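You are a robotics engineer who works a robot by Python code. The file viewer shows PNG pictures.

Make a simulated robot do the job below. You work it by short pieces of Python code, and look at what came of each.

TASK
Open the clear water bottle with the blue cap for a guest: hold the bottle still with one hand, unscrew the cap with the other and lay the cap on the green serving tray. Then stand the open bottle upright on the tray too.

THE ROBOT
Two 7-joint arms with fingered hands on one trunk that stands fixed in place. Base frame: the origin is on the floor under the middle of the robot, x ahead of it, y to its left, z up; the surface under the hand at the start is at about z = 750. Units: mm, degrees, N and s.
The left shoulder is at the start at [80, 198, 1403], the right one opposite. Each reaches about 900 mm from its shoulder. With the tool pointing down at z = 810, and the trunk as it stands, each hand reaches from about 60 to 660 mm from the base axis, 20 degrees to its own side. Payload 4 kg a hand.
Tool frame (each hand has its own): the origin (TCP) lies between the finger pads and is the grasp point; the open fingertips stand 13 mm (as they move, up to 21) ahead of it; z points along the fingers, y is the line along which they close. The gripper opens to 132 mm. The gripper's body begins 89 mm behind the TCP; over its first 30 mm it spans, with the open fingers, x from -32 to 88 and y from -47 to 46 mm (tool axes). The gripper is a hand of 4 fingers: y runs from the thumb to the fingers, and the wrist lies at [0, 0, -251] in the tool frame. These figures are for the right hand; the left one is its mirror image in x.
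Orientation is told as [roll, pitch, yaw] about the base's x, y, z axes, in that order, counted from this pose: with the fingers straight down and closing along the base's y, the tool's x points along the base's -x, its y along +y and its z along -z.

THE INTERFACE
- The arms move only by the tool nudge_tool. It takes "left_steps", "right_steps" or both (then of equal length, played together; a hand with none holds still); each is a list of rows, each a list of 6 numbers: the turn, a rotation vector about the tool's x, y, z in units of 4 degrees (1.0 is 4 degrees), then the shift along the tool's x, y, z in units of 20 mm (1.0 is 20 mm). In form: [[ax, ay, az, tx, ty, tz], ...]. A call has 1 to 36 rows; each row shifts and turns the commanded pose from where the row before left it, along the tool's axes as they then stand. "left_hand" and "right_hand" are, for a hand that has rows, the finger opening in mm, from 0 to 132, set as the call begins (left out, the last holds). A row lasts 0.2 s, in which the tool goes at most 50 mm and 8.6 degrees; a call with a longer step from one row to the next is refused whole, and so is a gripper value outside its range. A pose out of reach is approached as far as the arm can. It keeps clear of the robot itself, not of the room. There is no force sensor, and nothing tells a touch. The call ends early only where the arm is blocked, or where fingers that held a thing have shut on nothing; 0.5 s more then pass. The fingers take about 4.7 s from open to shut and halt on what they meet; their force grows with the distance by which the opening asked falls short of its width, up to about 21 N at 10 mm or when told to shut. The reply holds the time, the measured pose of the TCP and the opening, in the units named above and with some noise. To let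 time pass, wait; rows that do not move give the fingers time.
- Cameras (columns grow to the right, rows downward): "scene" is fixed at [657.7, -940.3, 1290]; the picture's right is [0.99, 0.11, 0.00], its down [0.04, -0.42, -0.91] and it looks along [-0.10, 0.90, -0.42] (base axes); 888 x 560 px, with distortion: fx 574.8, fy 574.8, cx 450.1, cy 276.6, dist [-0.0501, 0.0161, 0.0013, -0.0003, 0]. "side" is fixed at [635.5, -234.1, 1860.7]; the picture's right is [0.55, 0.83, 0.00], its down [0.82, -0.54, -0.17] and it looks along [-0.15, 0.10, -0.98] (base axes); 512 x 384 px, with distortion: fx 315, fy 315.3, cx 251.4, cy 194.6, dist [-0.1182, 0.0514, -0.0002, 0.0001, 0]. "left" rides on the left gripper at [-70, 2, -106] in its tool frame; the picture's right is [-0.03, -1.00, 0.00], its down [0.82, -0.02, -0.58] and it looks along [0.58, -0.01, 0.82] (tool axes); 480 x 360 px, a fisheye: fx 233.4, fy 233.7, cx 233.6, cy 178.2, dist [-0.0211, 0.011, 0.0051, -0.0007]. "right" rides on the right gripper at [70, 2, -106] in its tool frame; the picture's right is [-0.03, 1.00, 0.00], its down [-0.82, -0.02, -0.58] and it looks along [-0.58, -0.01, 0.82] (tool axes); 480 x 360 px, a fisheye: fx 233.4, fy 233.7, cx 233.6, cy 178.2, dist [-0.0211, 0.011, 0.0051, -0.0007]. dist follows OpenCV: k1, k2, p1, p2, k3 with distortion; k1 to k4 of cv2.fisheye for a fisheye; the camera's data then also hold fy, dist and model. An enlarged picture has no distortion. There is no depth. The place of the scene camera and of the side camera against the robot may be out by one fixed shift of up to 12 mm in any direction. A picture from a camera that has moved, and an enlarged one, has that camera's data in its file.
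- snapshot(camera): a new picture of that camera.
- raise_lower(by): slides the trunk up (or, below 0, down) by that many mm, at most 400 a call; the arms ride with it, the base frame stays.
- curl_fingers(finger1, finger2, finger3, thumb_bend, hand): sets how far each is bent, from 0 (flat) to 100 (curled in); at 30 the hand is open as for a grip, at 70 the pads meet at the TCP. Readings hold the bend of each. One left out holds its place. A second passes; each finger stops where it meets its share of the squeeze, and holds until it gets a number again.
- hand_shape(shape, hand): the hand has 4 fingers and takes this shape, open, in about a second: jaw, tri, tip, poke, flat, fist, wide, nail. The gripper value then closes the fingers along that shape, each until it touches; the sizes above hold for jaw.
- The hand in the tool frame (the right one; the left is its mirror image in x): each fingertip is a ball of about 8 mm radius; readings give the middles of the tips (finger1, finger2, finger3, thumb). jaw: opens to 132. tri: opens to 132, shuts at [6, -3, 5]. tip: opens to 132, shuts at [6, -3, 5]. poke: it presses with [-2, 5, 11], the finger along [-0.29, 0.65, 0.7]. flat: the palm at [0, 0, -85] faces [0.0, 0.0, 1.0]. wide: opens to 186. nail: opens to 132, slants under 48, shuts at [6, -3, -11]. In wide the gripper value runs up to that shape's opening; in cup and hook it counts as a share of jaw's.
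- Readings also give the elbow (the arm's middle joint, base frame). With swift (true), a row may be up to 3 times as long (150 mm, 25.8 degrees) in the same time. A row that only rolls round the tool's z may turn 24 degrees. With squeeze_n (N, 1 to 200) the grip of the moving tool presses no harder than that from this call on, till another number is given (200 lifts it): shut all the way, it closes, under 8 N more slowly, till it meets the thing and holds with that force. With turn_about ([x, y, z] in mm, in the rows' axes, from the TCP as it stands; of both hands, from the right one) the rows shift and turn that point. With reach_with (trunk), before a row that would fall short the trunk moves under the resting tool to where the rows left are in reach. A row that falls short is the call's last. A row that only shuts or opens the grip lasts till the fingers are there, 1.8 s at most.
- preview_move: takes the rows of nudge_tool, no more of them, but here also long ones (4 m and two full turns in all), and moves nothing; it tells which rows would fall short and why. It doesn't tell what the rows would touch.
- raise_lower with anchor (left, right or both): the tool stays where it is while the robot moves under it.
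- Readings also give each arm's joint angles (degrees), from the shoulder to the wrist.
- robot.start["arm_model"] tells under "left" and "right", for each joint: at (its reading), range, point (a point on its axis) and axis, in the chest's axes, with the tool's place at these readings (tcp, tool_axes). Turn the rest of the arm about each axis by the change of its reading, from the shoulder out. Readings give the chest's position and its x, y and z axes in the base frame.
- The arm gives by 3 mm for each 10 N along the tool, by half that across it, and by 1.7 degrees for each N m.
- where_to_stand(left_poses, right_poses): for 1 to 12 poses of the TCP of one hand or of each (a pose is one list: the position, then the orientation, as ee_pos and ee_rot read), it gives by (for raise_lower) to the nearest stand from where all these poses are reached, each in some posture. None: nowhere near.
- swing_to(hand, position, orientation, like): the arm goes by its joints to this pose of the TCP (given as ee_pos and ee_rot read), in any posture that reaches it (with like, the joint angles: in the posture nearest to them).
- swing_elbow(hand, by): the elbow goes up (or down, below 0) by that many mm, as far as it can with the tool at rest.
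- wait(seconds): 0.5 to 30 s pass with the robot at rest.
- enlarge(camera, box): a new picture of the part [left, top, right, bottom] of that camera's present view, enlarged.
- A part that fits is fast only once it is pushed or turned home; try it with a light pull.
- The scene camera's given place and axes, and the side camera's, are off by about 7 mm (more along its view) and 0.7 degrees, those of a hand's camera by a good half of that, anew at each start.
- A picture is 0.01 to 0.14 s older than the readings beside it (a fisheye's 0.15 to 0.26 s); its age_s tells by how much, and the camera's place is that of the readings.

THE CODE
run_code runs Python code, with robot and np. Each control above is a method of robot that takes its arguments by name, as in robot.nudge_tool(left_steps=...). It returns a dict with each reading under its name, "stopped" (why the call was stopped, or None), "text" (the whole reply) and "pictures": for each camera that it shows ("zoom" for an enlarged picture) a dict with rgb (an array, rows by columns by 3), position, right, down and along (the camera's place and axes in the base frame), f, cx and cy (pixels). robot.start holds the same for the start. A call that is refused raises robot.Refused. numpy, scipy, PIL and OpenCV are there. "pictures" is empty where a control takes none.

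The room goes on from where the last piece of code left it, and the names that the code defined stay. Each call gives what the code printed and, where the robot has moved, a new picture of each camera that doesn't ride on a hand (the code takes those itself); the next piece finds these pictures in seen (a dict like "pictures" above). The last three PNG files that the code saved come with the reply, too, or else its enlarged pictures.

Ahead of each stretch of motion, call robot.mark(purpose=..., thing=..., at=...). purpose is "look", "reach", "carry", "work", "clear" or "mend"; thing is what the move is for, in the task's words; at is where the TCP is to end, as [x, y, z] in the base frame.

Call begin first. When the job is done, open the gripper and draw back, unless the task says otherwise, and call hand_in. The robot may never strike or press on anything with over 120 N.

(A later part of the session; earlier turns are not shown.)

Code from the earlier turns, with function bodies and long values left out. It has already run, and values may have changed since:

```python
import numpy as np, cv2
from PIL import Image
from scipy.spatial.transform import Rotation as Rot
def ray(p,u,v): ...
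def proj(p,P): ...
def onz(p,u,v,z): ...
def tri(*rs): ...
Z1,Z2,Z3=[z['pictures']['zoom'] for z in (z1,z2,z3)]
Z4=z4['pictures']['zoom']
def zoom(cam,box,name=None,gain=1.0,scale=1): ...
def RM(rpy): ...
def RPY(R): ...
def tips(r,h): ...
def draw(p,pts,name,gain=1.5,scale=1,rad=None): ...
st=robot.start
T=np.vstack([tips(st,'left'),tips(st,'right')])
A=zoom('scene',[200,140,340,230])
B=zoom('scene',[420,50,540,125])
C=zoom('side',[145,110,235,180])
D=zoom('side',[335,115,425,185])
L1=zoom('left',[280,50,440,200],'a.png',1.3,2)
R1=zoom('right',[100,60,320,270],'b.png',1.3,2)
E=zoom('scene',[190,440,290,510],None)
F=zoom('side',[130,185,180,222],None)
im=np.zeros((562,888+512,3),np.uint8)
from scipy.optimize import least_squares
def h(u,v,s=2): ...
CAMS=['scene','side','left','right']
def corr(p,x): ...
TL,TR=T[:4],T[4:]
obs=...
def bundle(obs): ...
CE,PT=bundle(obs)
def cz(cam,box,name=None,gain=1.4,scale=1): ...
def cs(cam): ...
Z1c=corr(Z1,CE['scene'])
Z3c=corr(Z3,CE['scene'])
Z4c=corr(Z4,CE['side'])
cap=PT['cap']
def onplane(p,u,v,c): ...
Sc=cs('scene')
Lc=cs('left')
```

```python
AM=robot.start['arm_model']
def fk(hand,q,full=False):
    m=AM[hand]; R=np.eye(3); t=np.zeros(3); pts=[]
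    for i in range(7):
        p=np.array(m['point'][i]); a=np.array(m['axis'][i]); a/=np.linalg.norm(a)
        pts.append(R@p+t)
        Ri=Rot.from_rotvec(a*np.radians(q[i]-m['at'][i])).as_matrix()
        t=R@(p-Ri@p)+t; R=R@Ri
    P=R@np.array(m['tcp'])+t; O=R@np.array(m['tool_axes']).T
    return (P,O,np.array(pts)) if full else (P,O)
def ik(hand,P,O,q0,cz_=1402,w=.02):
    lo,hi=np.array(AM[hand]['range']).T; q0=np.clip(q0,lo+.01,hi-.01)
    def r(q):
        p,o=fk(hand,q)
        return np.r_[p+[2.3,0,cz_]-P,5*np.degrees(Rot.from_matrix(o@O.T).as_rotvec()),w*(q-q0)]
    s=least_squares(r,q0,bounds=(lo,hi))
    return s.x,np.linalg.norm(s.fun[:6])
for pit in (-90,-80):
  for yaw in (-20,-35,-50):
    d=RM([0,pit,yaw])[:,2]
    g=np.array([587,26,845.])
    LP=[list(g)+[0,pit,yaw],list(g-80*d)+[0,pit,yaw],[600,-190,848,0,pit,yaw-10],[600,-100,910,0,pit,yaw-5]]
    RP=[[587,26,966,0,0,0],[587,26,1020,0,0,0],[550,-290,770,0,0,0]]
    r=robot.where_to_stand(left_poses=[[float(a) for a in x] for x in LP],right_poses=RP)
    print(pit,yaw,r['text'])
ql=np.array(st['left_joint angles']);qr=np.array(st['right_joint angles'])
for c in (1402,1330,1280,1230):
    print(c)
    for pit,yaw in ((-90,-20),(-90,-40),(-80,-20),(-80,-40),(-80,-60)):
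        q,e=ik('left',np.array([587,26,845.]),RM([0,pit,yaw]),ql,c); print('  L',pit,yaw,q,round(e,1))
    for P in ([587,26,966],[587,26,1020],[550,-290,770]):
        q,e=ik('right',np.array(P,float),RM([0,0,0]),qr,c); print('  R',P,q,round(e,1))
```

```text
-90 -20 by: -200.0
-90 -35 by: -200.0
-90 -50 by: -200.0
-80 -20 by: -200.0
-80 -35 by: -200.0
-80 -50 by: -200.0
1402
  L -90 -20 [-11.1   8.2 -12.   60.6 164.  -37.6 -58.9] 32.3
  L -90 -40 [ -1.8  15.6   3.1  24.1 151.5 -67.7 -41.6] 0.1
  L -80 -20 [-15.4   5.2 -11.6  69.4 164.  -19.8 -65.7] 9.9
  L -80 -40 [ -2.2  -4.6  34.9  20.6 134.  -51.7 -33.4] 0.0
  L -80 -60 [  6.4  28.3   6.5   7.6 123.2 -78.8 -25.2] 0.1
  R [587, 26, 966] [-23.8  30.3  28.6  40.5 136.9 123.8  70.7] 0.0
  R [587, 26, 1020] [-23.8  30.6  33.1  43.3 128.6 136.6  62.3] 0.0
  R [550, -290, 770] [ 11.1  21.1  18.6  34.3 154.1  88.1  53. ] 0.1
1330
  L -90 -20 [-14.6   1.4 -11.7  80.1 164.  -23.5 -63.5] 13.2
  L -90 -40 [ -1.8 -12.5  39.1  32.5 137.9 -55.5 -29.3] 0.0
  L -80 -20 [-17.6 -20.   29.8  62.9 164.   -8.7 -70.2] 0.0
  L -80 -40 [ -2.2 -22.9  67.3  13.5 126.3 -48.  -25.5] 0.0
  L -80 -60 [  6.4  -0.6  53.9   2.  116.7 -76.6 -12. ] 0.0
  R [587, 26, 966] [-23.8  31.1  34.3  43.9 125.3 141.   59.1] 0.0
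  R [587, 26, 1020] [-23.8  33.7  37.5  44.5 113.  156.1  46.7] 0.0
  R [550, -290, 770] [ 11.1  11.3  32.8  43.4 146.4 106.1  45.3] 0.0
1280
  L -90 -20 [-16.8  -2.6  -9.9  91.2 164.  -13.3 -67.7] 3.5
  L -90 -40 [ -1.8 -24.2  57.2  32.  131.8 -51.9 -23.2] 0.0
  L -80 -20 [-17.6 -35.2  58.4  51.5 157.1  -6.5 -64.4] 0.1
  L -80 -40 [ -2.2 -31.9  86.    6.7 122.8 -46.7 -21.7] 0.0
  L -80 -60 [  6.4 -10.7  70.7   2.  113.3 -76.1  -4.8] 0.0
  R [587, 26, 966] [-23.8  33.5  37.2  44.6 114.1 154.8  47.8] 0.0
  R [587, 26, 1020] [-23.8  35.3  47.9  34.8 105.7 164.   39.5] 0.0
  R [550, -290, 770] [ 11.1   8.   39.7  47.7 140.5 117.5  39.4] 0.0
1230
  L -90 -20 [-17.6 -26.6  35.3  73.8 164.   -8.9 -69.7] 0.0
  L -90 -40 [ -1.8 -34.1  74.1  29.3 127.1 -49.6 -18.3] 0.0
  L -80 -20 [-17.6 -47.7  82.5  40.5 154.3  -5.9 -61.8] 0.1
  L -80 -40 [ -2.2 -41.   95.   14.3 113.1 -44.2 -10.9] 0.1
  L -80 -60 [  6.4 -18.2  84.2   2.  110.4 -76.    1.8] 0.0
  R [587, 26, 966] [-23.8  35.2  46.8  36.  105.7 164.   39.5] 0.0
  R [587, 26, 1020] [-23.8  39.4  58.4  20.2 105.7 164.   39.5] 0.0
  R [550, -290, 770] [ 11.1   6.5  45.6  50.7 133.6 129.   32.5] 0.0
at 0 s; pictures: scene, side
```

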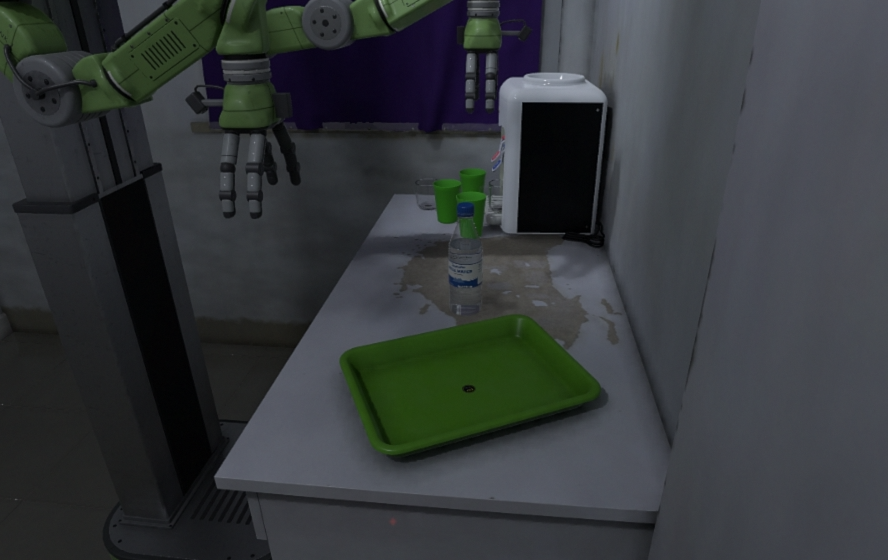

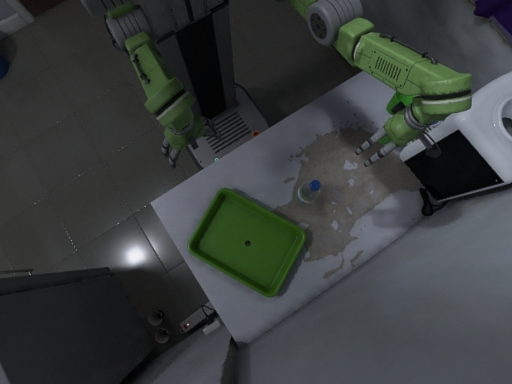

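```python
from scipy.spatial.transform import Slerp
def rows_from(poses):
    out=[]
    for (p0,r0),(p1,r1) in zip(poses[:-1],poses[1:]):
        out.append([float(a) for a in np.r_[np.degrees(Rot.from_matrix(r0.T@r1).as_rotvec())/4, r0.T@(p1-p0)/20]])
    return out
def ease(n,a=.25):
    t=(np.arange(n)+.5)/n; v=np.minimum(1,np.minimum(t/a,(1-t)/a)); v=np.sin(v*np.pi/2); return np.r_[0,np.cumsum(v)/v.sum()].clip(0,1)
def bez(C,t):
    C=[np.array(c,float) for c in C]
    while len(C)>1: C=[a*(1-t)+b*t for a,b in zip(C[:-1],C[1:])]
    return C[0]
def path(Cp,Cr,n): return [(bez(Cp,t),RM(bez(Cr,t))) for t in ease(n)]
def sim(hand,poses,q,c,every=3):
    for i,(p,r) in enumerate(poses):
        q,e=ik(hand,p,r,q,c,w=.05)
        if i%every==0 or i==len(poses)-1: print('  ',i,p,RPY(r),q,round(e,1))
    return q
rng=np.random.default_rng(0)
lo,hi=np.array(AM['left']['range']).T
for c in (1330,1260):
  for pit,yaw,P in ((-85,-35,[587,26,845.]),(-85,-50,[587,26,845.]),(-85,-50,[600,-190,848.])):
    sols={}
    for k in range(14):
        q0=rng.uniform(lo,hi);q0[:4]=[0,0,40,40]
        q,e=ik('left',np.array(P),RM([0,pit,yaw]),q0,c)
        if e<1: sols[(q[5]>0)]=q
    print(c,pit,yaw,P,sols)
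pit,yaw=-85,-40
g=np.array([587,26,845.]);d=RM([0,pit,yaw])[:,2]
pl=path([st['left_ee_pos'],g-110*d+[30,30,90],g-80*d],[st['left_ee_rot'],[0,pit,yaw]],24)
for c in (1402,1300):
    sim('left',pl,ql,c)
print(robot.preview_move(left_steps=rows_from(pl))['text'])
```

```text
1330 -85 -35 [587, 26, 845.0] {np.True_: array([ -5.3, -15.2,  30.1,  52.9, -73.6,  38.8, 136.4]), np.False_: array([ -5.3, -10.2,  17.5,  63. , 122.5, -37.6, -19.6])}
1330 -85 -50 [587, 26, 845.0] {np.False_: array([  3.4,  -7.8,  35.7,  36.1, 120.3, -64.5, -10.7]), np.True_: array([  3.3,  -7.9,  57.8,   2. , -88.5,  68.7, 118.9])}
1330 -85 -50 [600, -190, 848.0] {np.False_: array([-28.6,  13. ,  16.5,  33.8, 141.7, -34.4, -40. ]), np.True_: array([-28.6,  11.1,  30.8,  15.4, -50.6,  39.5, 113.1])}
1260 -85 -35 [587, 26, 845.0] {np.True_: array([ -5.3, -35. ,  91. ,   2. , -63.8,  45. , 120.6]), np.False_: array([ -5.3, -19. ,  27.1,  74.7, 101.2, -34.4,   3.2])}
1260 -85 -50 [587, 26, 845.0] {np.False_: array([  3.4, -23.9,  73.3,  16.2, 119. , -64.1,  -9. ]), np.True_: array([  3.3, -22.3,  80.8,   2. , -92.7,  65.5, 129.8])}
1260 -85 -50 [600, -190, 848.0] {np.False_: array([-28.6,  -5. ,  52.6,  22.6, 129.9, -29.5, -29.5]), np.True_: array([-28.6,  -3.4,  64. ,   2. , -55.2,  35. , 121.2])}
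   0 [ 604.9  194.8 1125.1] [0.1 0.  0.1] [  -0.3   23.3   61.7   31.9  109.2  160.1 -160.3] 0.0
   3 [ 596.9  187.1 1104.8] [ 0.1 -4.9 -2.2] [  -1.2   14.7   60.4   45.1  113.7  155.2 -157.3] 0.0
   6 [ 579.4  168.9 1058.1] [  0.1 -16.6  -7.7] [  -2.6    0.2   51.6   71.8  129.8  136.9 -146.2] 0.0
   9 [ 562.8  149.6 1010.3] [  0.1 -29.5 -13.8] [  -2.9  -11.7   41.1   90.1  149.6  110.3 -135.1] 0.0
   12 [549.2 131.2 966.6] [  0.  -42.5 -19.9] [  -3.3    1.9   -9.6  122.2  164.    88.6 -131.3] 9.3
   15 [538.7 113.7 926.9] [  0.  -55.5 -26.1] [ -13.8   -6.5  -12.2  119.8  164.    57.5 -112.2] 60.8
   18 [531.2  97.1 891.4] [  0.  -68.4 -32.2] [-18.6  -4.6 -26.  107.5 164.    7.6 -82.7] 83.6
   21 [527.   82.9 862.8] [  0.  -80.1 -37.7] [  8.4   5.2 -25.6  85.8 114.4 -53.8 -10.4] 0.0
   24 [525.9  77.2 852. ] [  0. -85. -40.] [  9.1   9.6 -25.5  73.9 126.5 -62.2 -19.8] 0.0
   0 [ 604.9  194.8 1125.1] [0.1 0.  0.1] [  -0.3   36.1   77.2    4.7  105.6  164.  -163.9] 0.0
   3 [ 596.9  187.1 1104.8] [ 0.1 -4.9 -2.2] [  -1.2   22.8   82.    17.1  108.8  160.7 -162.2] 0.0
   6 [ 579.4  168.9 1058.1] [  0.1 -16.6  -7.7] [  -2.6   -0.8   79.3   50.5  121.5  147.8 -154.3] 0.0
   9 [ 562.8  149.6 1010.3] [  0.1 -29.5 -13.8] [  -2.9  -16.3   67.    79.1  141.1  125.7 -142.7] 0.0
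   12 [549.2 131.2 966.6] [  0.  -42.5 -19.9] [  -1.6  -26.6   53.7   95.5  162.3   98.4 -135.6] 0.0
   15 [538.7 113.7 926.9] [  0.  -55.5 -26.1] [  -7.5   -0.4  -12.1  135.2  164.    86.2 -129.3] 41.1
   18 [531.2  97.1 891.4] [  0.  -68.4 -32.2] [ -19.6  -13.   -12.2  126.7  164.    40.9 -100.9] 86.0
   21 [527.   82.9 862.8] [  0.  -80.1 -37.7] [  8.4  -1.1 -26.  112.3  95.  -53.6  17.1] 0.2
   24 [525.9  77.2 852. ] [  0. -85. -40.] [  9.1   0.8 -26.  104.5 107.7 -57.1   5.6] 0.0
left hand would fall short: row 12, 13, 14, 15, 16, 17, 18, 19, 20, 21, 22, 23 (row 12: joint 5 at its end (1 is at the shoulder); short by 12.0 mm and 4.0 degrees; another posture of the arm reaches the last pose; with reach_with the robot looks for a place from which the rows are in reach)
left fingertips at the last pose, as now bent (base frame): [[578.0, 130.0, 870.0], [575.0, 131.0, 834.0], [480.0, 18.0, 835.0], [482.0, 16.0, 871.0]]
at 0 s; pictures: scene, side
```

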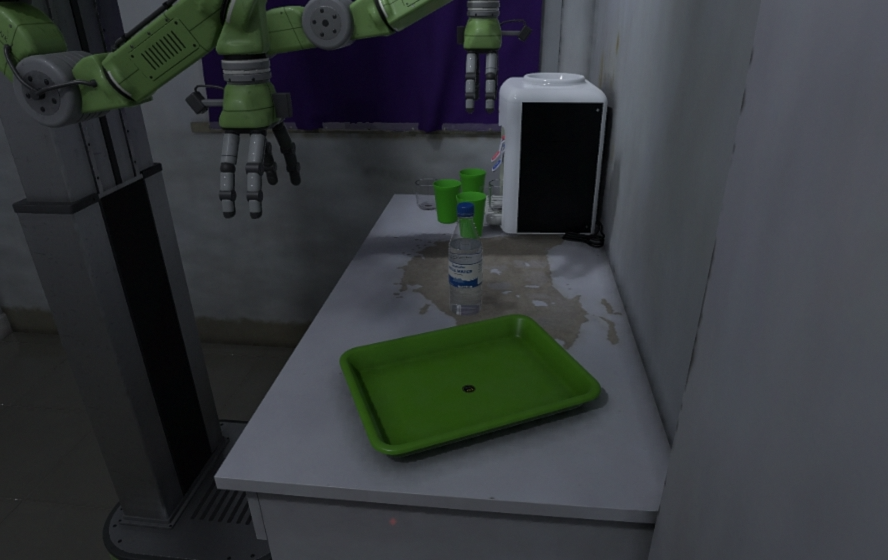

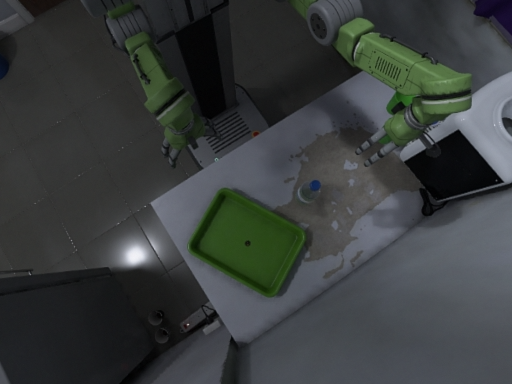

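```python
HANDL=np.array([[x,y,z] for x in(-30,30) for y in(-82,82) for z in(13,-50)]+[[-95,0,-89],[-95,0,-130]],float)
for c in (1402,1322):
    print('chest',c)
    pit,yaw=-85,-38
    g=np.array([587,26,845.]);d=RM([0,pit,yaw])[:,2]
    pre=g-85*d+[0,0,25]
    qp,e=ik('left',pre,RM([0,pit,yaw]),np.array([0,-25,45,50,125,-50,-20.]),c);print('pre',pre,qp,e)
    qg,e=ik('left',g,RM([0,pit,yaw]),qp,c);print('g',qg,e)
    for yw in (-38,-55):
        qt,e=ik('left',np.array([605,-200,848.]),RM([0,pit,yw]),qg,c);print('tray',yw,qt,e)
    for t in np.linspace(0,1,9):
        p,o,pts=fk('left',ql*(1-t)+qp*t,True);p=p+[2.3,0,c];W=p+HANDL@o.T
        print('  ',t,p,RPY(o),W.min(0),W.max(0),'wrist',pts[5]+[2.3,0,c],'dist bottle',np.linalg.norm(W[:,:2]-g[:2],axis=1).min().round())
```

```text
chest 1402
pre [520.3  78.1 877.4] [  8.2 -23.5  36.8  44.2 128.4 -59.6 -22.4] 0.004021482577769669
g [ -3.2   2.1  18.4  29.6 143.3 -54.6 -38.6] 0.0168116328262003
tray -38 [-32.5  29.3 -12.1  39.2 164.  -29.7 -62. ] 40.00572968305556
tray -55 [-27.5  39.3 -12.1  18.8 152.7 -49.6 -49. ] 29.720462598316036
   0.0 [ 602.9  195.9 1126.4] [ 0.  -0.2  0.1] [ 572.7  113.8 1113.3] [ 697.6  278.  1256.7] wrist [ 602.1  195.7 1377.8] dist bottle 89.0
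   0.125 [ 614.2  287.1 1069.7] [18.9 -4.2  1.6] [ 577.2  192.4 1028.8] [ 703.6  369.6 1199.3] wrist [ 599.2  205.2 1306.9] dist bottle 166.0
   0.25 [ 639.7  352.4 1033.4] [ 33.8 -13.3  -2.2] [592.1 255.3 971.6] [ 713.3  429.1 1160.3] wrist [ 586.4  214.2 1236.6] dist bottle 232.0
   0.375 [ 672.6  380.9 1006.3] [ 44.9 -24.7 -11.7] [612.4 281.4 932.8] [ 718.6  456.5 1129.7] wrist [ 563.8  222.3 1168.2] dist bottle 272.0
   0.5 [700.2 369.2 979.9] [ 52.4 -36.7 -25.5] [631.5 263.8 903.6] [ 744.   448.7 1100.3] wrist [ 531.7  229.  1103. ] dist bottle 256.0
   0.625 [708.  321.1 951. ] [ 56.6 -48.7 -41.7] [641.6 222.6 878.6] [ 742.4  406.7 1069.7] wrist [ 490.7  233.7 1042.4] dist bottle 215.0
   0.75 [683.9 246.9 921.2] [ 56.9 -61.2 -57.7] [583.1 157.7 858.4] [ 709.8  334.4 1038.7] wrist [441.6 236.  987.5] dist bottle 141.0
   0.875 [621.2 160.8 895.1] [ 50.3 -73.9 -69.1] [508.6  73.8 846.5] [ 663.5  258.8 1009.4] wrist [385.3 235.6 939.5] dist bottle 53.0
   1.0 [520.3  78.1 877.4] [ -0. -85. -38.] [424.7   3.9 846.4] [583.  175.  983.4] wrist [322.9 232.4 899.3] dist bottle 107.0
chest 1322
pre [520.3  78.1 877.4] [  8.2 -38.6  52.5  56.2 116.6 -55.1  -7.9] 0.005861646778545746
g [ -3.2 -18.2  40.2  44.6 124.7 -44.4 -20.5] 0.008717876077735064
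tray -38 [-35.1  22.3 -11.7  60.7 164.  -15.6 -66.9] 10.75204364791733
tray -55 [-26.8  16.9  17.6  27.5 135.8 -40.9 -32.9] 0.021025945517180324
   0.0 [ 602.9  195.9 1046.4] [ 0.  -0.2  0.1] [ 572.7  113.8 1033.3] [ 697.6  278.  1176.7] wrist [ 602.1  195.7 1297.8] dist bottle 89.0
   0.125 [611.3 291.2 998.4] [19.6 -6.2  4.1] [569.2 195.1 955.6] [ 698.6  374.6 1130.4] wrist [ 591.9  205.1 1233.8] dist bottle 169.0
   0.25 [632.5 361.  976.9] [ 35.3 -18.    1.7] [575.6 264.4 912.4] [ 701.9  435.9 1107.2] wrist [ 573.4  213.8 1171.9] dist bottle 239.0
   0.375 [661.4 393.1 969.4] [ 47.6 -31.9  -7.9] [589.3 293.3 894.7] [ 716.6  464.6 1094. ] wrist [ 547.1  221.5 1113.3] dist bottle 282.0
   0.5 [687.1 383.  964.2] [ 57.8 -45.1 -24.1] [606.3 275.3 889.1] [ 742.4  459.7 1080.5] wrist [ 513.6  227.7 1058.9] dist bottle 259.0
   0.625 [696.3 334.1 953. ] [ 65.9 -56.6 -44.9] [618.1 234.3 883.8] [ 740.1  418.8 1061.5] wrist [ 473.5  232.1 1009.5] dist bottle 221.0
   0.75 [676.  256.5 932.8] [ 70.3 -66.9 -66.7] [562.3 165.2 873.2] [ 696.1  344.6 1037.4] wrist [427.7 234.5 966. ] dist bottle 147.0
   0.875 [617.8 165.5 905.9] [ 65.4 -77.1 -82. ] [496.3  78.6 858.8] [ 654.8  262.6 1010.5] wrist [377.2 234.6 929.1] dist bottle 56.0
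   1.0 [520.3  78.1 877.4] [  0. -85. -38.] [424.7   3.9 846.4] [583.  175.  983.4] wrist [322.9 232.4 899.3] dist bottle 107.0
at 0 s; pictures: none, as the robot has not moved
```

```python
def fkv(hand,Q):
    m=AM[hand]; n=len(Q); R=np.tile(np.eye(3),(n,1,1)); t=np.zeros((n,3))
    for i in range(7):
        p=np.array(m['point'][i]); a=np.array(m['axis'][i]); a/=np.linalg.norm(a)
        Ri=Rot.from_rotvec(a[None]*np.radians(Q[:,i]-m['at'][i])[:,None]).as_matrix()
        t=np.einsum('nij,nj->ni',R,p-Ri@p)+t; R=R@Ri
    return R@np.array(m['tcp'])+t, Rot.from_matrix(R@np.array(m['tool_axes']).T).as_matrix()
from scipy.special import comb
def jopt(hand,q0,q1,N=24,K=6,marg=10):
    lo,hi=np.array(AM[hand]['range']).T
    def Bm(ts): return np.array([[comb(K,k)*t**k*(1-t)**(K-k) for k in range(K+1)] for t in ts])
    Bb=Bm(np.linspace(0,1,N+1))
    lo2=np.minimum(lo+marg,np.minimum(q0,q1));hi2=np.maximum(hi-marg,np.maximum(q0,q1))
    def r(x):
        Q=Bb@np.vstack([q0,x.reshape(-1,7),q1]);P,O=fkv(hand,Q)
        dr=np.degrees(Rot.from_matrix(O[1:]@O[:-1].transpose(0,2,1)).as_rotvec())
        return np.r_[(np.diff(Q,axis=0)*[1,1,1,1,.6,.6,.6]).ravel(),np.diff(P,axis=0).ravel(),3*dr.ravel(),3*np.maximum(0,Q-hi2).ravel(),3*np.maximum(0,lo2-Q).ravel()]
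    s=least_squares(r,np.linspace(q0,q1,K+1)[1:-1].ravel())
    Cq=np.vstack([q0,s.x.reshape(-1,7),q1])
    return lambda ts: Bm(ts)@Cq
c=1312
pit,yaw=-85,-38
g=np.array([586.8,25.7,845.]);d=RM([0,pit,yaw])[:,2]
pre=g-85*d+[0,0,10]
qp,e=ik('left',pre,RM([0,pit,yaw]),np.array([0,-25,45,60,125,-50,-20.]),c);print(qp,e)
f=jopt('left',ql,qp)
Q=f(ease(24));P,O=fkv('left',Q);P=P+[2.3,0,c]
for q,p,o in list(zip(Q,P,O))[::2]:
    W=p+HANDL@o.T
    print(q,p,o[:,2].round(2).tolist(),np.linalg.norm(W[:,:2]-g[:2],axis=1).min().round())
# preview at the present trunk height (the same rows, as the arm rides with the trunk)
poses=[(p,o) for p,o in zip(P,O)]
poses+=[(g,RM([0,pit,yaw])),(g+[0,0,60],RM([0,pit,yaw])),(np.array([605,-200,905.]),RM([0,pit,-55])),(np.array([605,-200,847.]),RM([0,pit,-55]))]
rw=rows_from(poses);print(np.linalg.norm(np.array(rw)[:24,:3],axis=1).max()*4)
print(robot.preview_move(left_steps=rw)['text'])
```

```text
[  8.1 -36.1  47.2  59.6 116.  -54.9  -7.1] 0.005234816665940301
[  -0.2   22.5   62.8   31.9  109.   160.4 -160.7] [ 602.9  195.9 1036.4] [0.0, 0.0, -1.0] 89.0
[  -0.7   18.5   64.3   35.4  112.8  155.9 -156.6] [ 601.7  192.4 1030.9] [0.05, 0.0, -1.0] 86.0
[  -2.1    8.3   68.2   43.5  122.3  144.1 -146.1] [ 598.1  180.9 1017.1] [0.16, 0.0, -0.99] 76.0
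[  -4.1   -5.4   72.4   53.1  133.4  127.4 -133.3] [593.  166.2 997.2] [0.32, -0.0, -0.95] 60.0
[  -6.5  -20.    75.1   62.1  142.9  107.7 -121.2] [587.  151.9 976. ] [0.48, -0.01, -0.88] 43.0
[  -9.6  -33.5   76.1   68.6  149.7   85.7 -109.1] [579.9 135.8 956.6] [0.64, -0.02, -0.77] 33.0
[-13.2 -44.3  75.5  71.2 152.9  62.2 -95.8] [571.3 119.9 937.1] [0.77, -0.03, -0.64] 13.0
[-15.8 -51.   73.2  69.6 151.4  38.4 -80.3] [561.4 107.4 916.7] [0.87, -0.06, -0.49] 8.0
[-15.6 -53.1  69.4  65.3 144.9  14.9 -62.1] [550.5  97.  898.7] [0.93, -0.14, -0.33] 31.0
[-10.8 -50.8  63.6  61.2 134.   -8.2 -41.9] [539.3  86.5 884.7] [0.94, -0.27, -0.19] 58.0
[ -1.9 -45.2  56.2  59.6 122.6 -30.7 -22.8] [529.4  80.7 872.2] [0.89, -0.44, -0.12] 83.0
[  5.7 -38.9  49.7  59.7 116.8 -48.2 -10.7] [522.7  79.5 864. ] [0.82, -0.56, -0.1] 100.0
[  8.1 -36.1  47.2  59.6 116.  -54.9  -7.1] [520.1  77.8 862.4] [0.79, -0.61, -0.09] 107.0
5.578737573814861
every row is in reach
left fingertips at the last pose, as now bent (base frame): [[670.0, -164.0, 955.0], [668.0, -161.0, 919.0], [546.0, -246.0, 919.0], [548.0, -249.0, 955.0]]
at 0 s; pictures: scene, side
```

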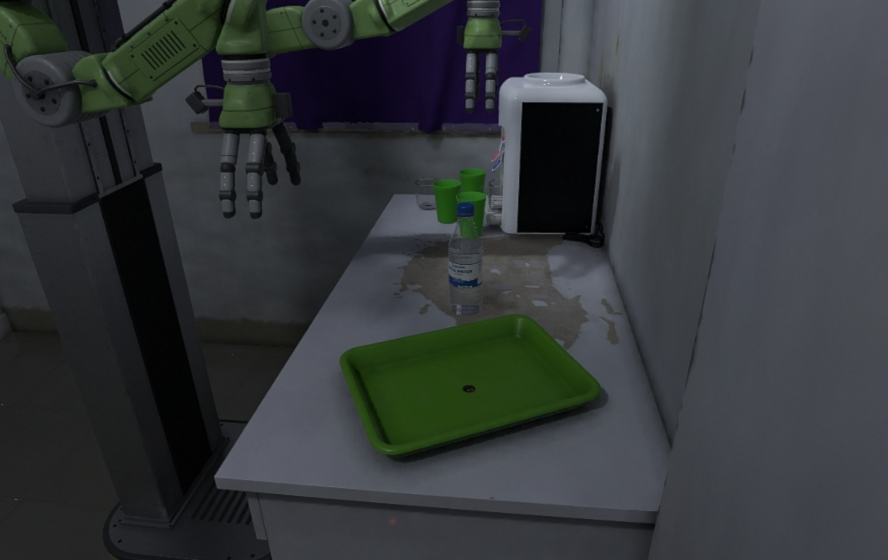

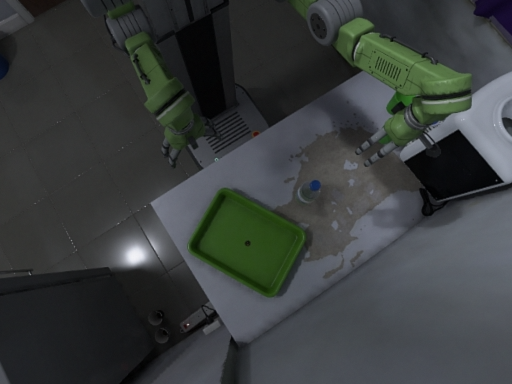

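```python
def jopt(hand,q0,q1,c,N=24,K=6,marg=11,clear=90):
    lo,hi=np.array(AM[hand]['range']).T
    def Bm(ts): return np.array([[comb(K,k)*t**k*(1-t)**(K-k) for k in range(K+1)] for t in ts])
    Bb=Bm(np.linspace(0,1,N+1))
    lo2=np.minimum(lo+marg,np.minimum(q0,q1));hi2=np.maximum(hi-marg,np.maximum(q0,q1))
    def r(x):
        Q=Bb@np.vstack([q0,x.reshape(-1,7),q1]);P,O=fkv(hand,Q);P=P+[2.3,0,c]
        W=P[:,None]+np.einsum('nij,kj->nki',O,HANDL)
        dist=np.linalg.norm(W[...,:2]-g[:2],axis=2)
        dr=np.degrees(Rot.from_matrix(O[1:]@O[:-1].transpose(0,2,1)).as_rotvec())
        return np.r_[(np.diff(Q,axis=0)*[1,1,1,1,.6,.6,.6]).ravel(),np.diff(P,axis=0).ravel(),3*dr.ravel(),3*np.maximum(0,Q-hi2).ravel(),3*np.maximum(0,lo2-Q).ravel(),2*np.maximum(0,clear-dist).ravel()]
    s=least_squares(r,np.linspace(q0,q1,K+1)[1:-1].ravel())
    Cq=np.vstack([q0,s.x.reshape(-1,7),q1])
    return lambda ts: Bm(ts)@Cq
f=jopt('left',ql,qp,c)
Q=f(ease(24));P,O=fkv('left',Q);P=P+[2.3,0,c]
for q,p,o in list(zip(Q,P,O))[::2]:
    W=p+HANDL@o.T
    print(q,p,o[:,2].round(2).tolist(),np.linalg.norm(W[:,:2]-g[:2],axis=1).min().round(),W.max(0))
posesL=[(p,o) for p,o in zip(P,O)]
rwL=rows_from(posesL);print(np.linalg.norm(np.array(rwL)[:24,:3],axis=1).max()*4)
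p0=np.array(st['right_ee_pos'])-[0,0,90]
posesR=path([p0,[530,-90,1035],[586.8,25.7,1015]],[[0,0,0],[0,0,-100]],24)
rwR=rows_from(posesR)
sim('right',posesR,qr,c,4)
print(robot.preview_move(left_steps=rwL,right_steps=rwR)['text'])
```

```text
[  -0.2   22.5   62.8   31.9  109.   160.4 -160.7] [ 602.9  195.9 1036.4] [0.0, 0.0, -1.0] 89.0 [ 697.6  278.  1166.7]
[  -0.2   17.6   64.    37.3  111.2  157.4 -158.4] [ 598.7  197.4 1029.5] [0.05, 0.01, -1.0] 92.0 [ 689.2  279.6 1164. ]
[  -0.3    5.2   67.    50.3  119.   148.1 -151. ] [ 585.7  198.  1014.9] [0.17, 0.01, -0.99] 91.0 [ 664.   280.5 1159.3]
[  -0.4  -11.2   68.9   66.4  130.8  131.8 -139.8] [566.6 198.8 994.1] [0.34, 0.02, -0.94] 90.0 [ 625.7  281.8 1148.6]
[  -1.3  -27.4   67.2   81.6  141.6  110.7 -128. ] [545.1 198.3 970.2] [0.51, 0.03, -0.86] 90.0 [ 581.3  282.2 1130.2]
[  -3.7  -41.3   62.5   93.2  149.3   86.7 -115.8] [523.1 191.5 949.3] [0.67, 0.05, -0.74] 90.0 [ 556.7  276.3 1108.9]
[  -7.4  -50.8   56.4   98.6  153.1   61.6 -102.2] [504.3 178.8 930.4] [0.79, 0.04, -0.61] 89.0 [ 535.7  264.1 1084.1]
[-10.8 -55.2  51.2  96.8 152.1  36.9 -86. ] [493.  161.8 910.7] [0.89, 0.0, -0.46] 89.0 [ 522.8  247.  1053.9]
[-11.6 -55.1  48.4  88.8 145.8  13.1 -66.6] [491.2 139.5 892.7] [0.95, -0.09, -0.3] 89.0 [ 522.3  228.8 1021.9]
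[ -7.8 -51.7  48.5  77.7 134.8  -9.7 -44.7] [498.1 113.1 880.3] [0.96, -0.24, -0.17] 92.0 [535.7 207.2 995.7]
[  0.  -46.1  49.5  67.5 122.7 -31.5 -23.8] [509.5  93.3 870.4] [0.9, -0.42, -0.11] 98.0 [558.3 190.6 978.7]
[  6.4 -39.5  48.5  61.5 116.6 -48.4 -10.8] [517.6  83.2 863.4] [0.83, -0.56, -0.1] 104.0 [576.4 180.8 970.4]
[  8.1 -36.1  47.2  59.6 116.  -54.9  -7.1] [520.1  77.8 862.4] [0.79, -0.61, -0.09] 107.0 [582.8 174.7 968.4]
5.751770859222273
   0 [ 322.4 -216.7  970.4] [0. 0. 0.] [  4.5 -65.4  92.9  90.4 105.8 163.9  11.3] 0.0
   4 [ 361.4 -192.1  982.2] [ 0.   0.  -9.7] [ -1.1 -56.6  95.   80.7 105.7 164.   26.5] 7.9
   8 [ 432.3 -142.5 1001.3] [  0.    0.  -29.7] [ -8.9 -34.1  95.   58.7 105.7 164.   54.2] 13.0
   12 [ 492.3  -92.8 1013.9] [  0.   0. -50.] [-14.2 -11.1  90.9  38.2 105.7 164.   79.9] 0.0
   16 [ 539.8  -43.9 1019.4] [  0.    0.  -70.3] [-18.5   9.4  72.5  36.1 105.7 164.  104.5] 0.0
   20 [ 574.3    3.1 1018.1] [  0.    0.  -90.3] [-22.1  26.7  49.6  41.6 106.  163.7 128.3] 0.0
   24 [ 586.8   25.7 1015. ] [   0.    0. -100.] [-23.7  34.9  37.   45.6 107.5 162.1 141.2] 0.0
left hand would fall short: row 23 (row 23: the arm would meet the robot's body; short by 4.0 mm and 2.0 degrees; another posture of the arm reaches the last pose; with reach_with the robot looks for a place from which the rows are in reach)
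right hand would fall short: row 3, 4, 5, 6, 7, 9 (row 3: joint 3, 6 at its end (1 is at the shoulder); short by 8.0 mm and 2.0 degrees; another posture of the arm reaches the last pose; with reach_with the robot looks for a place from which the rows are in reach)
left fingertips at the last pose, as now bent (base frame): [[571.0, 131.0, 969.0], [569.0, 133.0, 933.0], [477.0, 17.0, 934.0], [480.0, 15.0, 970.0]]
right fingertips at the last pose, as now bent (base frame): [[662.0, 30.0, 1101.0], [655.0, -6.0, 1101.0], [510.0, 20.0, 1101.0], [516.0, 56.0, 1101.0]]
at 0 s; pictures: scene, side
```

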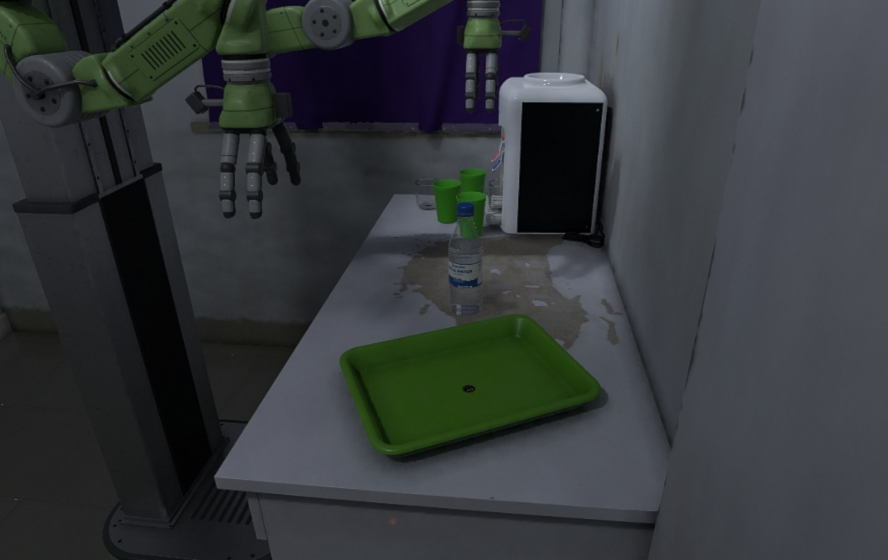

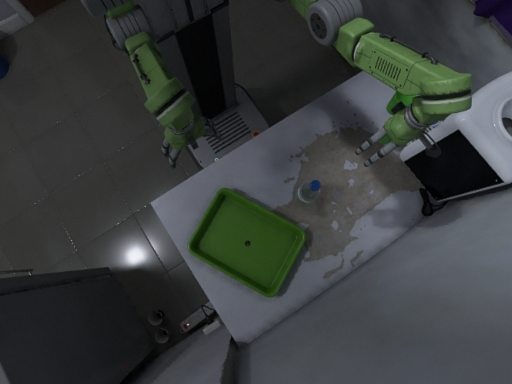

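```python
def pv(**k): return [l for l in robot.preview_move(**k)['text'].split('\n') if 'fingertips' not in l]
print('left alone',pv(left_steps=rwL))
ext=lambda pit,yaw:[(g,RM([0,pit,yaw])),(g+[0,0,60],RM([0,pit,yaw])),(np.array([605,-200,905.]),RM([0,pit,-55])),(np.array([605,-200,847.]),RM([0,pit,-55]))]
print('left ext',pv(left_steps=rows_from(posesL+ext(pit,yaw))))
posesR=path([p0,[530,-110,1000],[586.8,25.7,1015]],[[0,0,0],[0,0,-100]],24)
rwR=rows_from(posesR)
print('right alone',pv(right_steps=rwR))
VAR={}
for pit_,yaw_,back in ((-85,-33,75),(-82,-35,70),(-80,-35,75),(-85,-30,70)):
    d=RM([0,pit_,yaw_])[:,2]; pre_=g-back*d+[0,0,8]
    qp_,e=ik('left',pre_,RM([0,pit_,yaw_]),np.array([0,-30,50,55,120,-50,-20.]),c)
    Q=jopt('left',ql,qp_,c,clear=85)(ease(24));P,O=fkv('left',Q);P=P+[2.3,0,c]
    ps=list(zip(P,O));VAR[pit_,yaw_]=(ps,Q)
    print(pit_,yaw_,qp_,pv(left_steps=rows_from(ps+ext(pit_,yaw_))),pv(left_steps=rows_from(ps),right_steps=rwR))
```

```text
left alone ["left hand would fall short: row 23 (row 23: the arm would meet the robot's body; short by 4.0 mm and 2.0 degrees; another posture of the arm reaches the last pose; with reach_with the robot looks for a place from which the rows are in reach)"]
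left ext ["left hand would fall short: row 23 (row 23: the arm would meet the robot's body; short by 4.0 mm and 2.0 degrees; another posture of the arm reaches the last pose; with reach_with the robot looks for a place from which the rows are in reach)"]
right alone ['right hand would fall short: row 4, 7 (row 4: joint 3, 6 at its end (1 is at the shoulder); short by 10.0 mm and 2.0 degrees; another posture of the arm reaches the last pose; with reach_with the robot looks for a place from which the rows are in reach)']
-85 -33 [  1.3 -39.1  50.2  57.9 121.8 -42.9 -17.6] ['every row is in reach'] ['right hand would fall short: row 4, 7 (row 4: joint 3, 6 at its end (1 is at the shoulder); short by 10.0 mm and 2.0 degrees; another posture of the arm reaches the last pose; with reach_with the robot looks for a place from which the rows are in reach)']
-82 -35 [  2.5 -40.4  55.4  55.8 113.2 -44.2  -9.4] ['every row is in reach'] ['right hand would fall short: row 4, 7 (row 4: joint 3, 6 at its end (1 is at the shoulder); short by 10.0 mm and 2.0 degrees; another posture of the arm reaches the last pose; with reach_with the robot looks for a place from which the rows are in reach)']
-80 -35 [  3.  -43.4  59.1  56.1 108.4 -43.7  -5.3] ['every row is in reach'] ['right hand would fall short: row 4, 7 (row 4: joint 3, 6 at its end (1 is at the shoulder); short by 10.0 mm and 2.0 degrees; another posture of the arm reaches the last pose; with reach_with the robot looks for a place from which the rows are in reach)']
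-85 -30 [ -2.9 -39.1  48.3  60.1 126.  -35.4 -24. ] ['every row is in reach'] ['right hand would fall short: row 4, 7 (row 4: joint 3, 6 at its end (1 is at the shoulder); short by 10.0 mm and 2.0 degrees; another posture of the arm reaches the last pose; with reach_with the robot looks for a place from which the rows are in reach)']
at 0 s; pictures: scene, side
```

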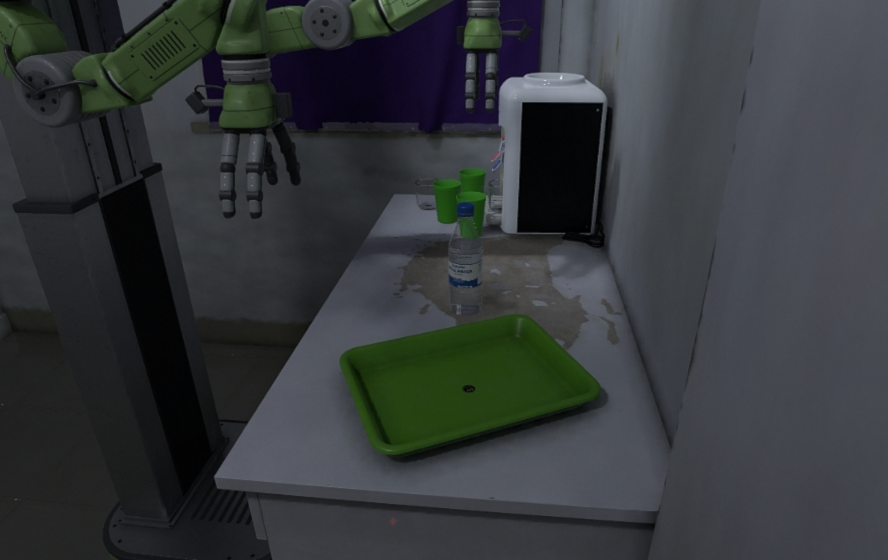

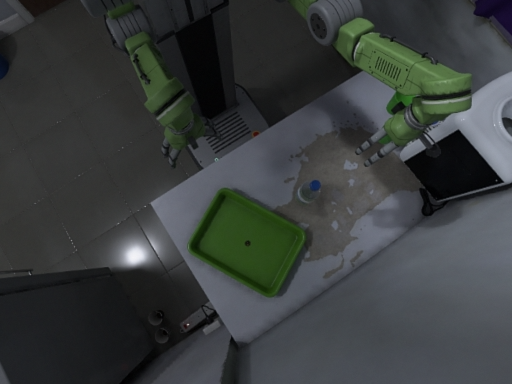

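```python
DROP=75;c=1402-DROP
pit,yaw=-85,-32
d=RM([0,pit,yaw])[:,2]; pre=g-70*d+[0,0,6]
qp,e=ik('left',pre,RM([0,pit,yaw]),np.array([0,-30,50,55,120,-50,-20.]),c)
Q=jopt('left',ql,qp,c,clear=85)(ease(24));P,O=fkv('left',Q);P=P+[2.3,0,c]
posesL=list(zip(P,O))
for q,p,o in list(zip(Q,P,O))[::3]:
    W=p+HANDL@o.T
    print(q,p,np.linalg.norm(W[:,:2]-g[:2],axis=1).min().round())
print(pv(left_steps=rows_from(posesL+ext(pit,yaw))))
p0=np.array(st['right_ee_pos'])-[0,0,DROP]
def rpath(p0,tilt,zm):
    return [(bez([p0,[520,-110,zm],[586.8,25.7,1012]],t),Rot.from_euler('y',-tilt*np.sin(np.pi*t),degrees=True).as_matrix()@RM([0,0,-105*t])) for t in ease(24)]
for tilt,zm in ((0,985),(0,1000),(4,1005),(7,1010)):
    print(tilt,zm,pv(left_steps=rows_from(posesL),right_steps=rows_from(rpath(p0,tilt,zm))))
sim('right',rpath(p0,4,1005),qr,c,4)
```

```text
[  -0.2   22.5   62.8   31.9  109.   160.4 -160.7] [ 602.9  195.9 1051.4] 89.0
[  -0.5   12.5   65.7   42.2  113.3  154.8 -156.9] [ 591.5  195.8 1037.6] 92.0
[  -1.   -10.1   69.9   63.7  127.9  135.6 -144.5] [ 561.5  194.7 1007.5] 85.0
[  -3.1  -33.1   68.    84.3  142.6  107.4 -129.6] [526.5 186.9 972.2] 85.0
[  -9.   -49.4   61.4   95.6  151.8   74.6 -112.5] [498.9 160.5 941.5] 84.0
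[-15.5 -55.4  54.8  92.3 152.7  39.5 -89.6] [491.  126.6 910.1] 84.0
[-15.1 -51.7  51.6  77.1 143.5   4.2 -60.1] [502.5  93.3 883.6] 87.0
[ -5.4 -41.9  49.1  61.3 130.1 -27.5 -32.5] [520.6  70.8 863.4] 94.0
[ -0.5 -35.5  46.1  56.1 126.6 -41.1 -23.4] [527.7  62.7 857.1] 98.0
['every row is in reach']
0 985 ['every row is in reach']
0 1000 ['every row is in reach']
4 1005 ['every row is in reach']
7 1010 ['every row is in reach']
   0 [ 322.4 -216.7  985.4] [0. 0. 0.] [  4.5 -65.4  92.9  90.4 105.8 163.9  11.3] 0.0
   4 [ 359.7 -195.6  989.1] [  0.2  -1.2 -10.2] [ -0.4 -56.4  93.7  81.8 105.7 164.   26.3] 0.0
   8 [ 428.1 -150.9  995.9] [  1.7  -2.7 -31.2] [ -7.9 -35.8  89.   68.  105.2 164.   54.5] 0.0
   12 [ 487.3 -102.8 1001.9] [  3.2  -2.4 -52.6] [-13.7 -14.8  78.   58.6 104.7 164.   81.3] 0.0
   16 [ 535.7  -52.2 1006.7] [  3.1  -0.9 -73.9] [-18.2   5.4  62.5  53.1 104.6 164.  107.2] 0.0
   20 [ 572.5   -0.5 1010.5] [  1.2   0.1 -94.8] [-22.   25.7  41.5  51.8 105.4 163.9 132.4] 0.0
   24 [ 586.8   25.7 1012. ] [   0.    0. -105.] [-23.7  36.3  28.7  52.5 107.6 162.1 146.3] 0.0
at 0 s; pictures: scene, side
```

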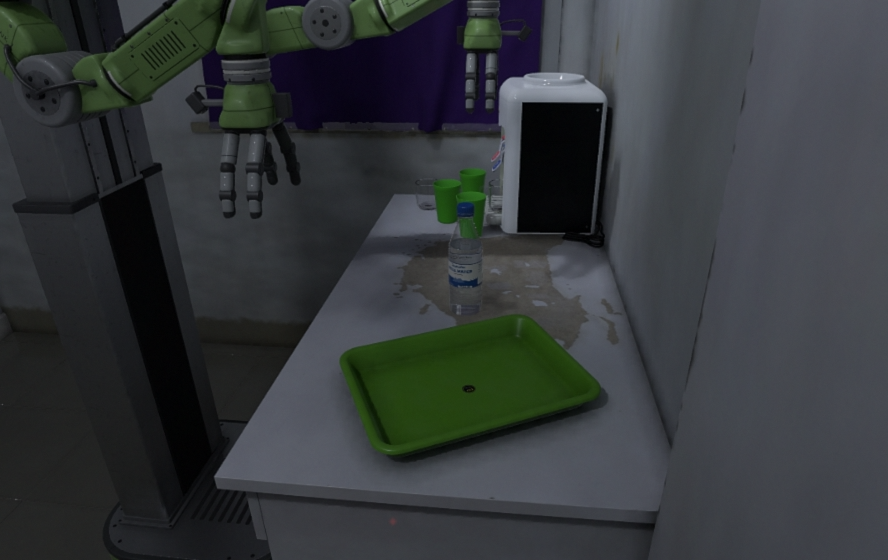

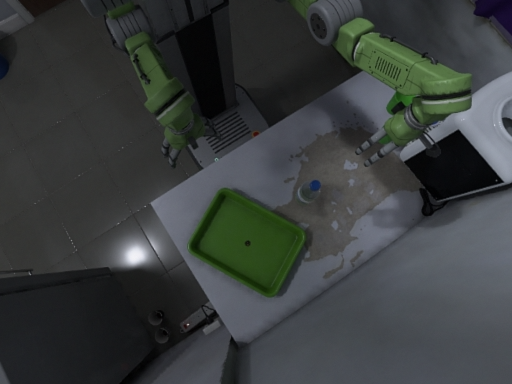

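```python
def show(r):
    print('stopped',r['stopped'],'t',r['time_s'],'chest',r['chest position'])
    for hd in ('left','right'):
        print(hd,r[hd+'_ee_pos'],r[hd+'_ee_rot'],'w',r[hd+'_grip_width'],'q',r[hd+'_joint angles']); print('   tips',r[hd+'_fingertips'],r[hd+'_bend'])
def pose(r,hd): return np.array(r[hd+'_ee_pos'],float),RM(r[hd+'_ee_rot'])
robot.mark(purpose='reach',thing='the water bottle (left hand) and its blue cap (right hand)',at=[float(a) for a in g])
r=robot.raise_lower(by=-DROP);show(r)
pL,oL=pose(r,'left');pR,oR=pose(r,'right')
ts=ease(24)
dp=pL-posesL[0][0]
PL=[(pL,oL)]+[(p+dp*(1-t),o) for (p,o),t in zip(posesL[1:],ts[1:])]
PR=rpath(pR,0,998);PR[0]=(pR,oR)
chk=pv(left_steps=rows_from(PL),right_steps=rows_from(PR));print(chk,dp)
if chk==['every row is in reach'] and np.linalg.norm(dp)<10:
    r=robot.nudge_tool(left_steps=rows_from(PL),right_steps=rows_from(PR),left_hand=110,right_hand=50);show(r);print(r['text'][:300])
    cmd={'left':PL[-1],'right':PR[-1]}
    Lc=cs('left');Rc=cs('right')
    draw(Lc,[g,cap,[g[0],g[1],750]],'a.png',1.2,2);draw(Rc,[cap],'b.png',1.2,2,rad=15.5)
```

```text
stopped None t 1.5 chest [2.8, -0.2, 1331.7]
left [604.7, 195.1, 1050.0] [0.1, 0.0, 0.1] w 132.1 q [-0.2, 22.6, 61.3, 33.4, 108.4, 161.1, -161.3]
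   tips [[-17.9, 73.9, 5.4], [18.2, 73.3, 4.5], [17.9, -73.3, 5.3], [-17.4, -73.9, 5.0]] [30.0, 30.0, 30.0, 30.0]
right [321.5, -217.3, 985.2] [0.0, 0.1, 0.0] w 131.8 q [4.6, -64.9, 91.4, 91.6, 105.6, 164.0, 11.1]
   tips [[17.7, 73.9, 5.4], [-18.5, 73.9, 5.1], [-17.1, -74.5, 5.5], [18.1, -74.2, 5.0]] [30.0, 30.0, 30.0, 30.0]
['every row is in reach'] [ 1.8 -0.8 -1.4]
stopped None t 7.7 chest [3.0, 1.0, 1357.2]
left [527.4, 62.1, 856.8] [-1.5, -85.1, -30.6] w 106.5 q [-0.5, -27.5, 32.6, 59.1, 130.3, -42.6, -26.8]
   tips [[-18.1, 63.7, 5.2], [17.6, 63.9, 5.2], [17.9, -63.0, 4.5], [-18.9, -63.0, 5.6]] [37.0, 37.0, 37.0, 38.0]
right [586.3, 25.1, 1013.5] [0.4, -0.1, -104.9] w 50.1 q [-23.9, 30.2, 38.1, 43.9, 120.8, 146.4, 159.7]
   tips [[18.3, 33.5, 6.4], [-18.1, 33.5, 5.8], [-17.8, -32.8, 5.4], [17.7, -32.8, 4.4]] [55.0, 55.0, 55.0, 54.0]
time_s: 7.7
left_ee_pos: [527.4, 62.1, 856.8]
left_ee_rot: [-1.5, -85.1, -30.6]
left_grip_width: 106.5
left_shape: jaw
left_bend: [37.0, 37.0, 37.0, 38.0]
left_fingertips: [[-18.1, 63.7, 5.2], [17.6, 63.9, 5.2], [17.9, -63.0, 4.5], [-18.9, -63.0, 5.6]]
left_joint angles: [-0.5, -27.5, 32.6, 59.1, 13
at 8 s; pictures: scene, side, a.png, b.png
```

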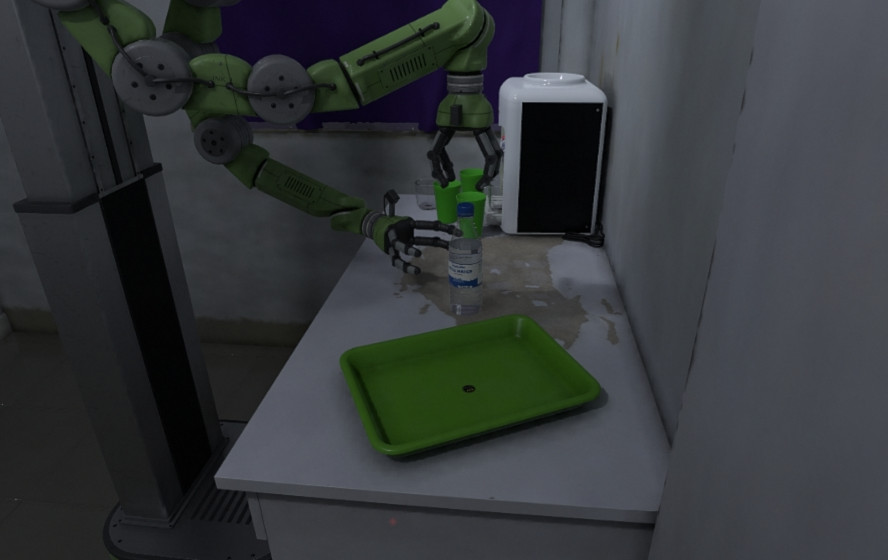

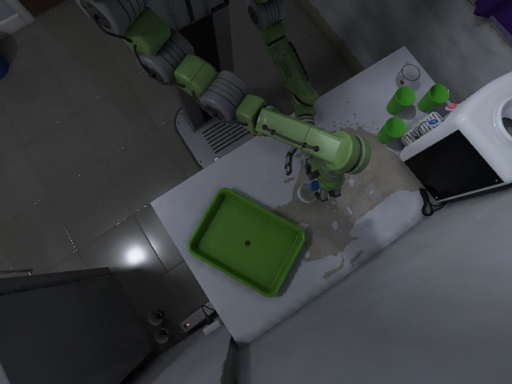

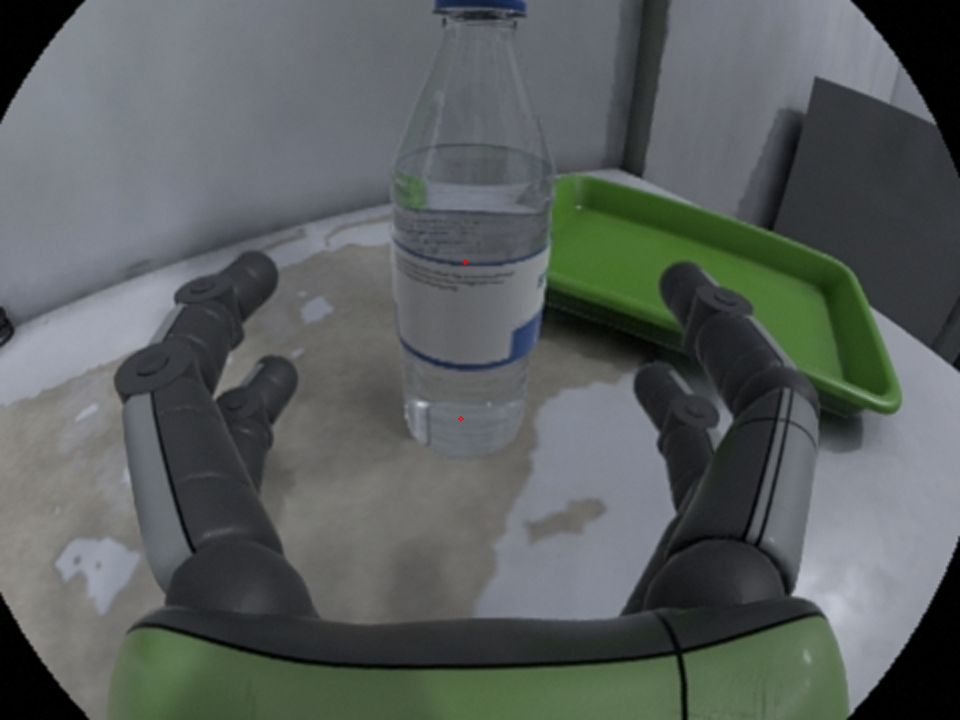

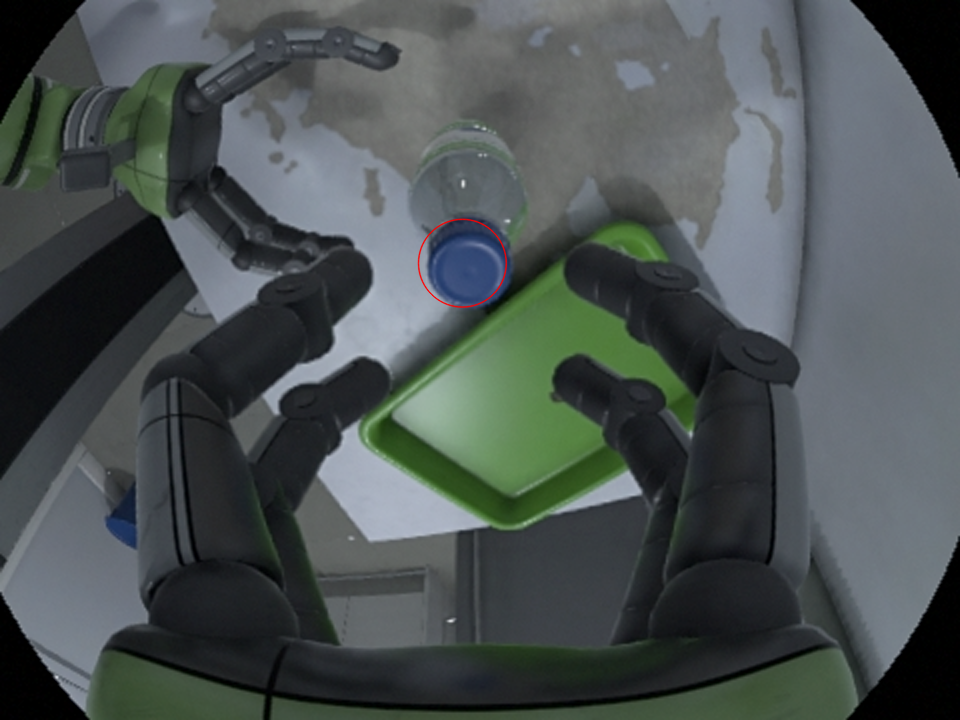

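```python
r1=r
TR1=tips(r,'right');TL1=tips(r,'left')
R2=zoom('right',[150,70,320,220]);draw(corr(R2,CE['right']),np.vstack([TR1,cap]),'a.png',1.3,2,rad=8)
S2=zoom('scene',[420,160,520,225]);draw(corr(S2,CE['scene']),np.vstack([TR1,cap]),'b.png',1.6,1,rad=8)
L2=zoom('left',[105,40,370,240]);draw(corr(L2,CE['left']),np.vstack([TL1,g]),'c.png',1.3,2,rad=8)
```

```text
at 8 s; pictures: a.png, b.png, c.png
```

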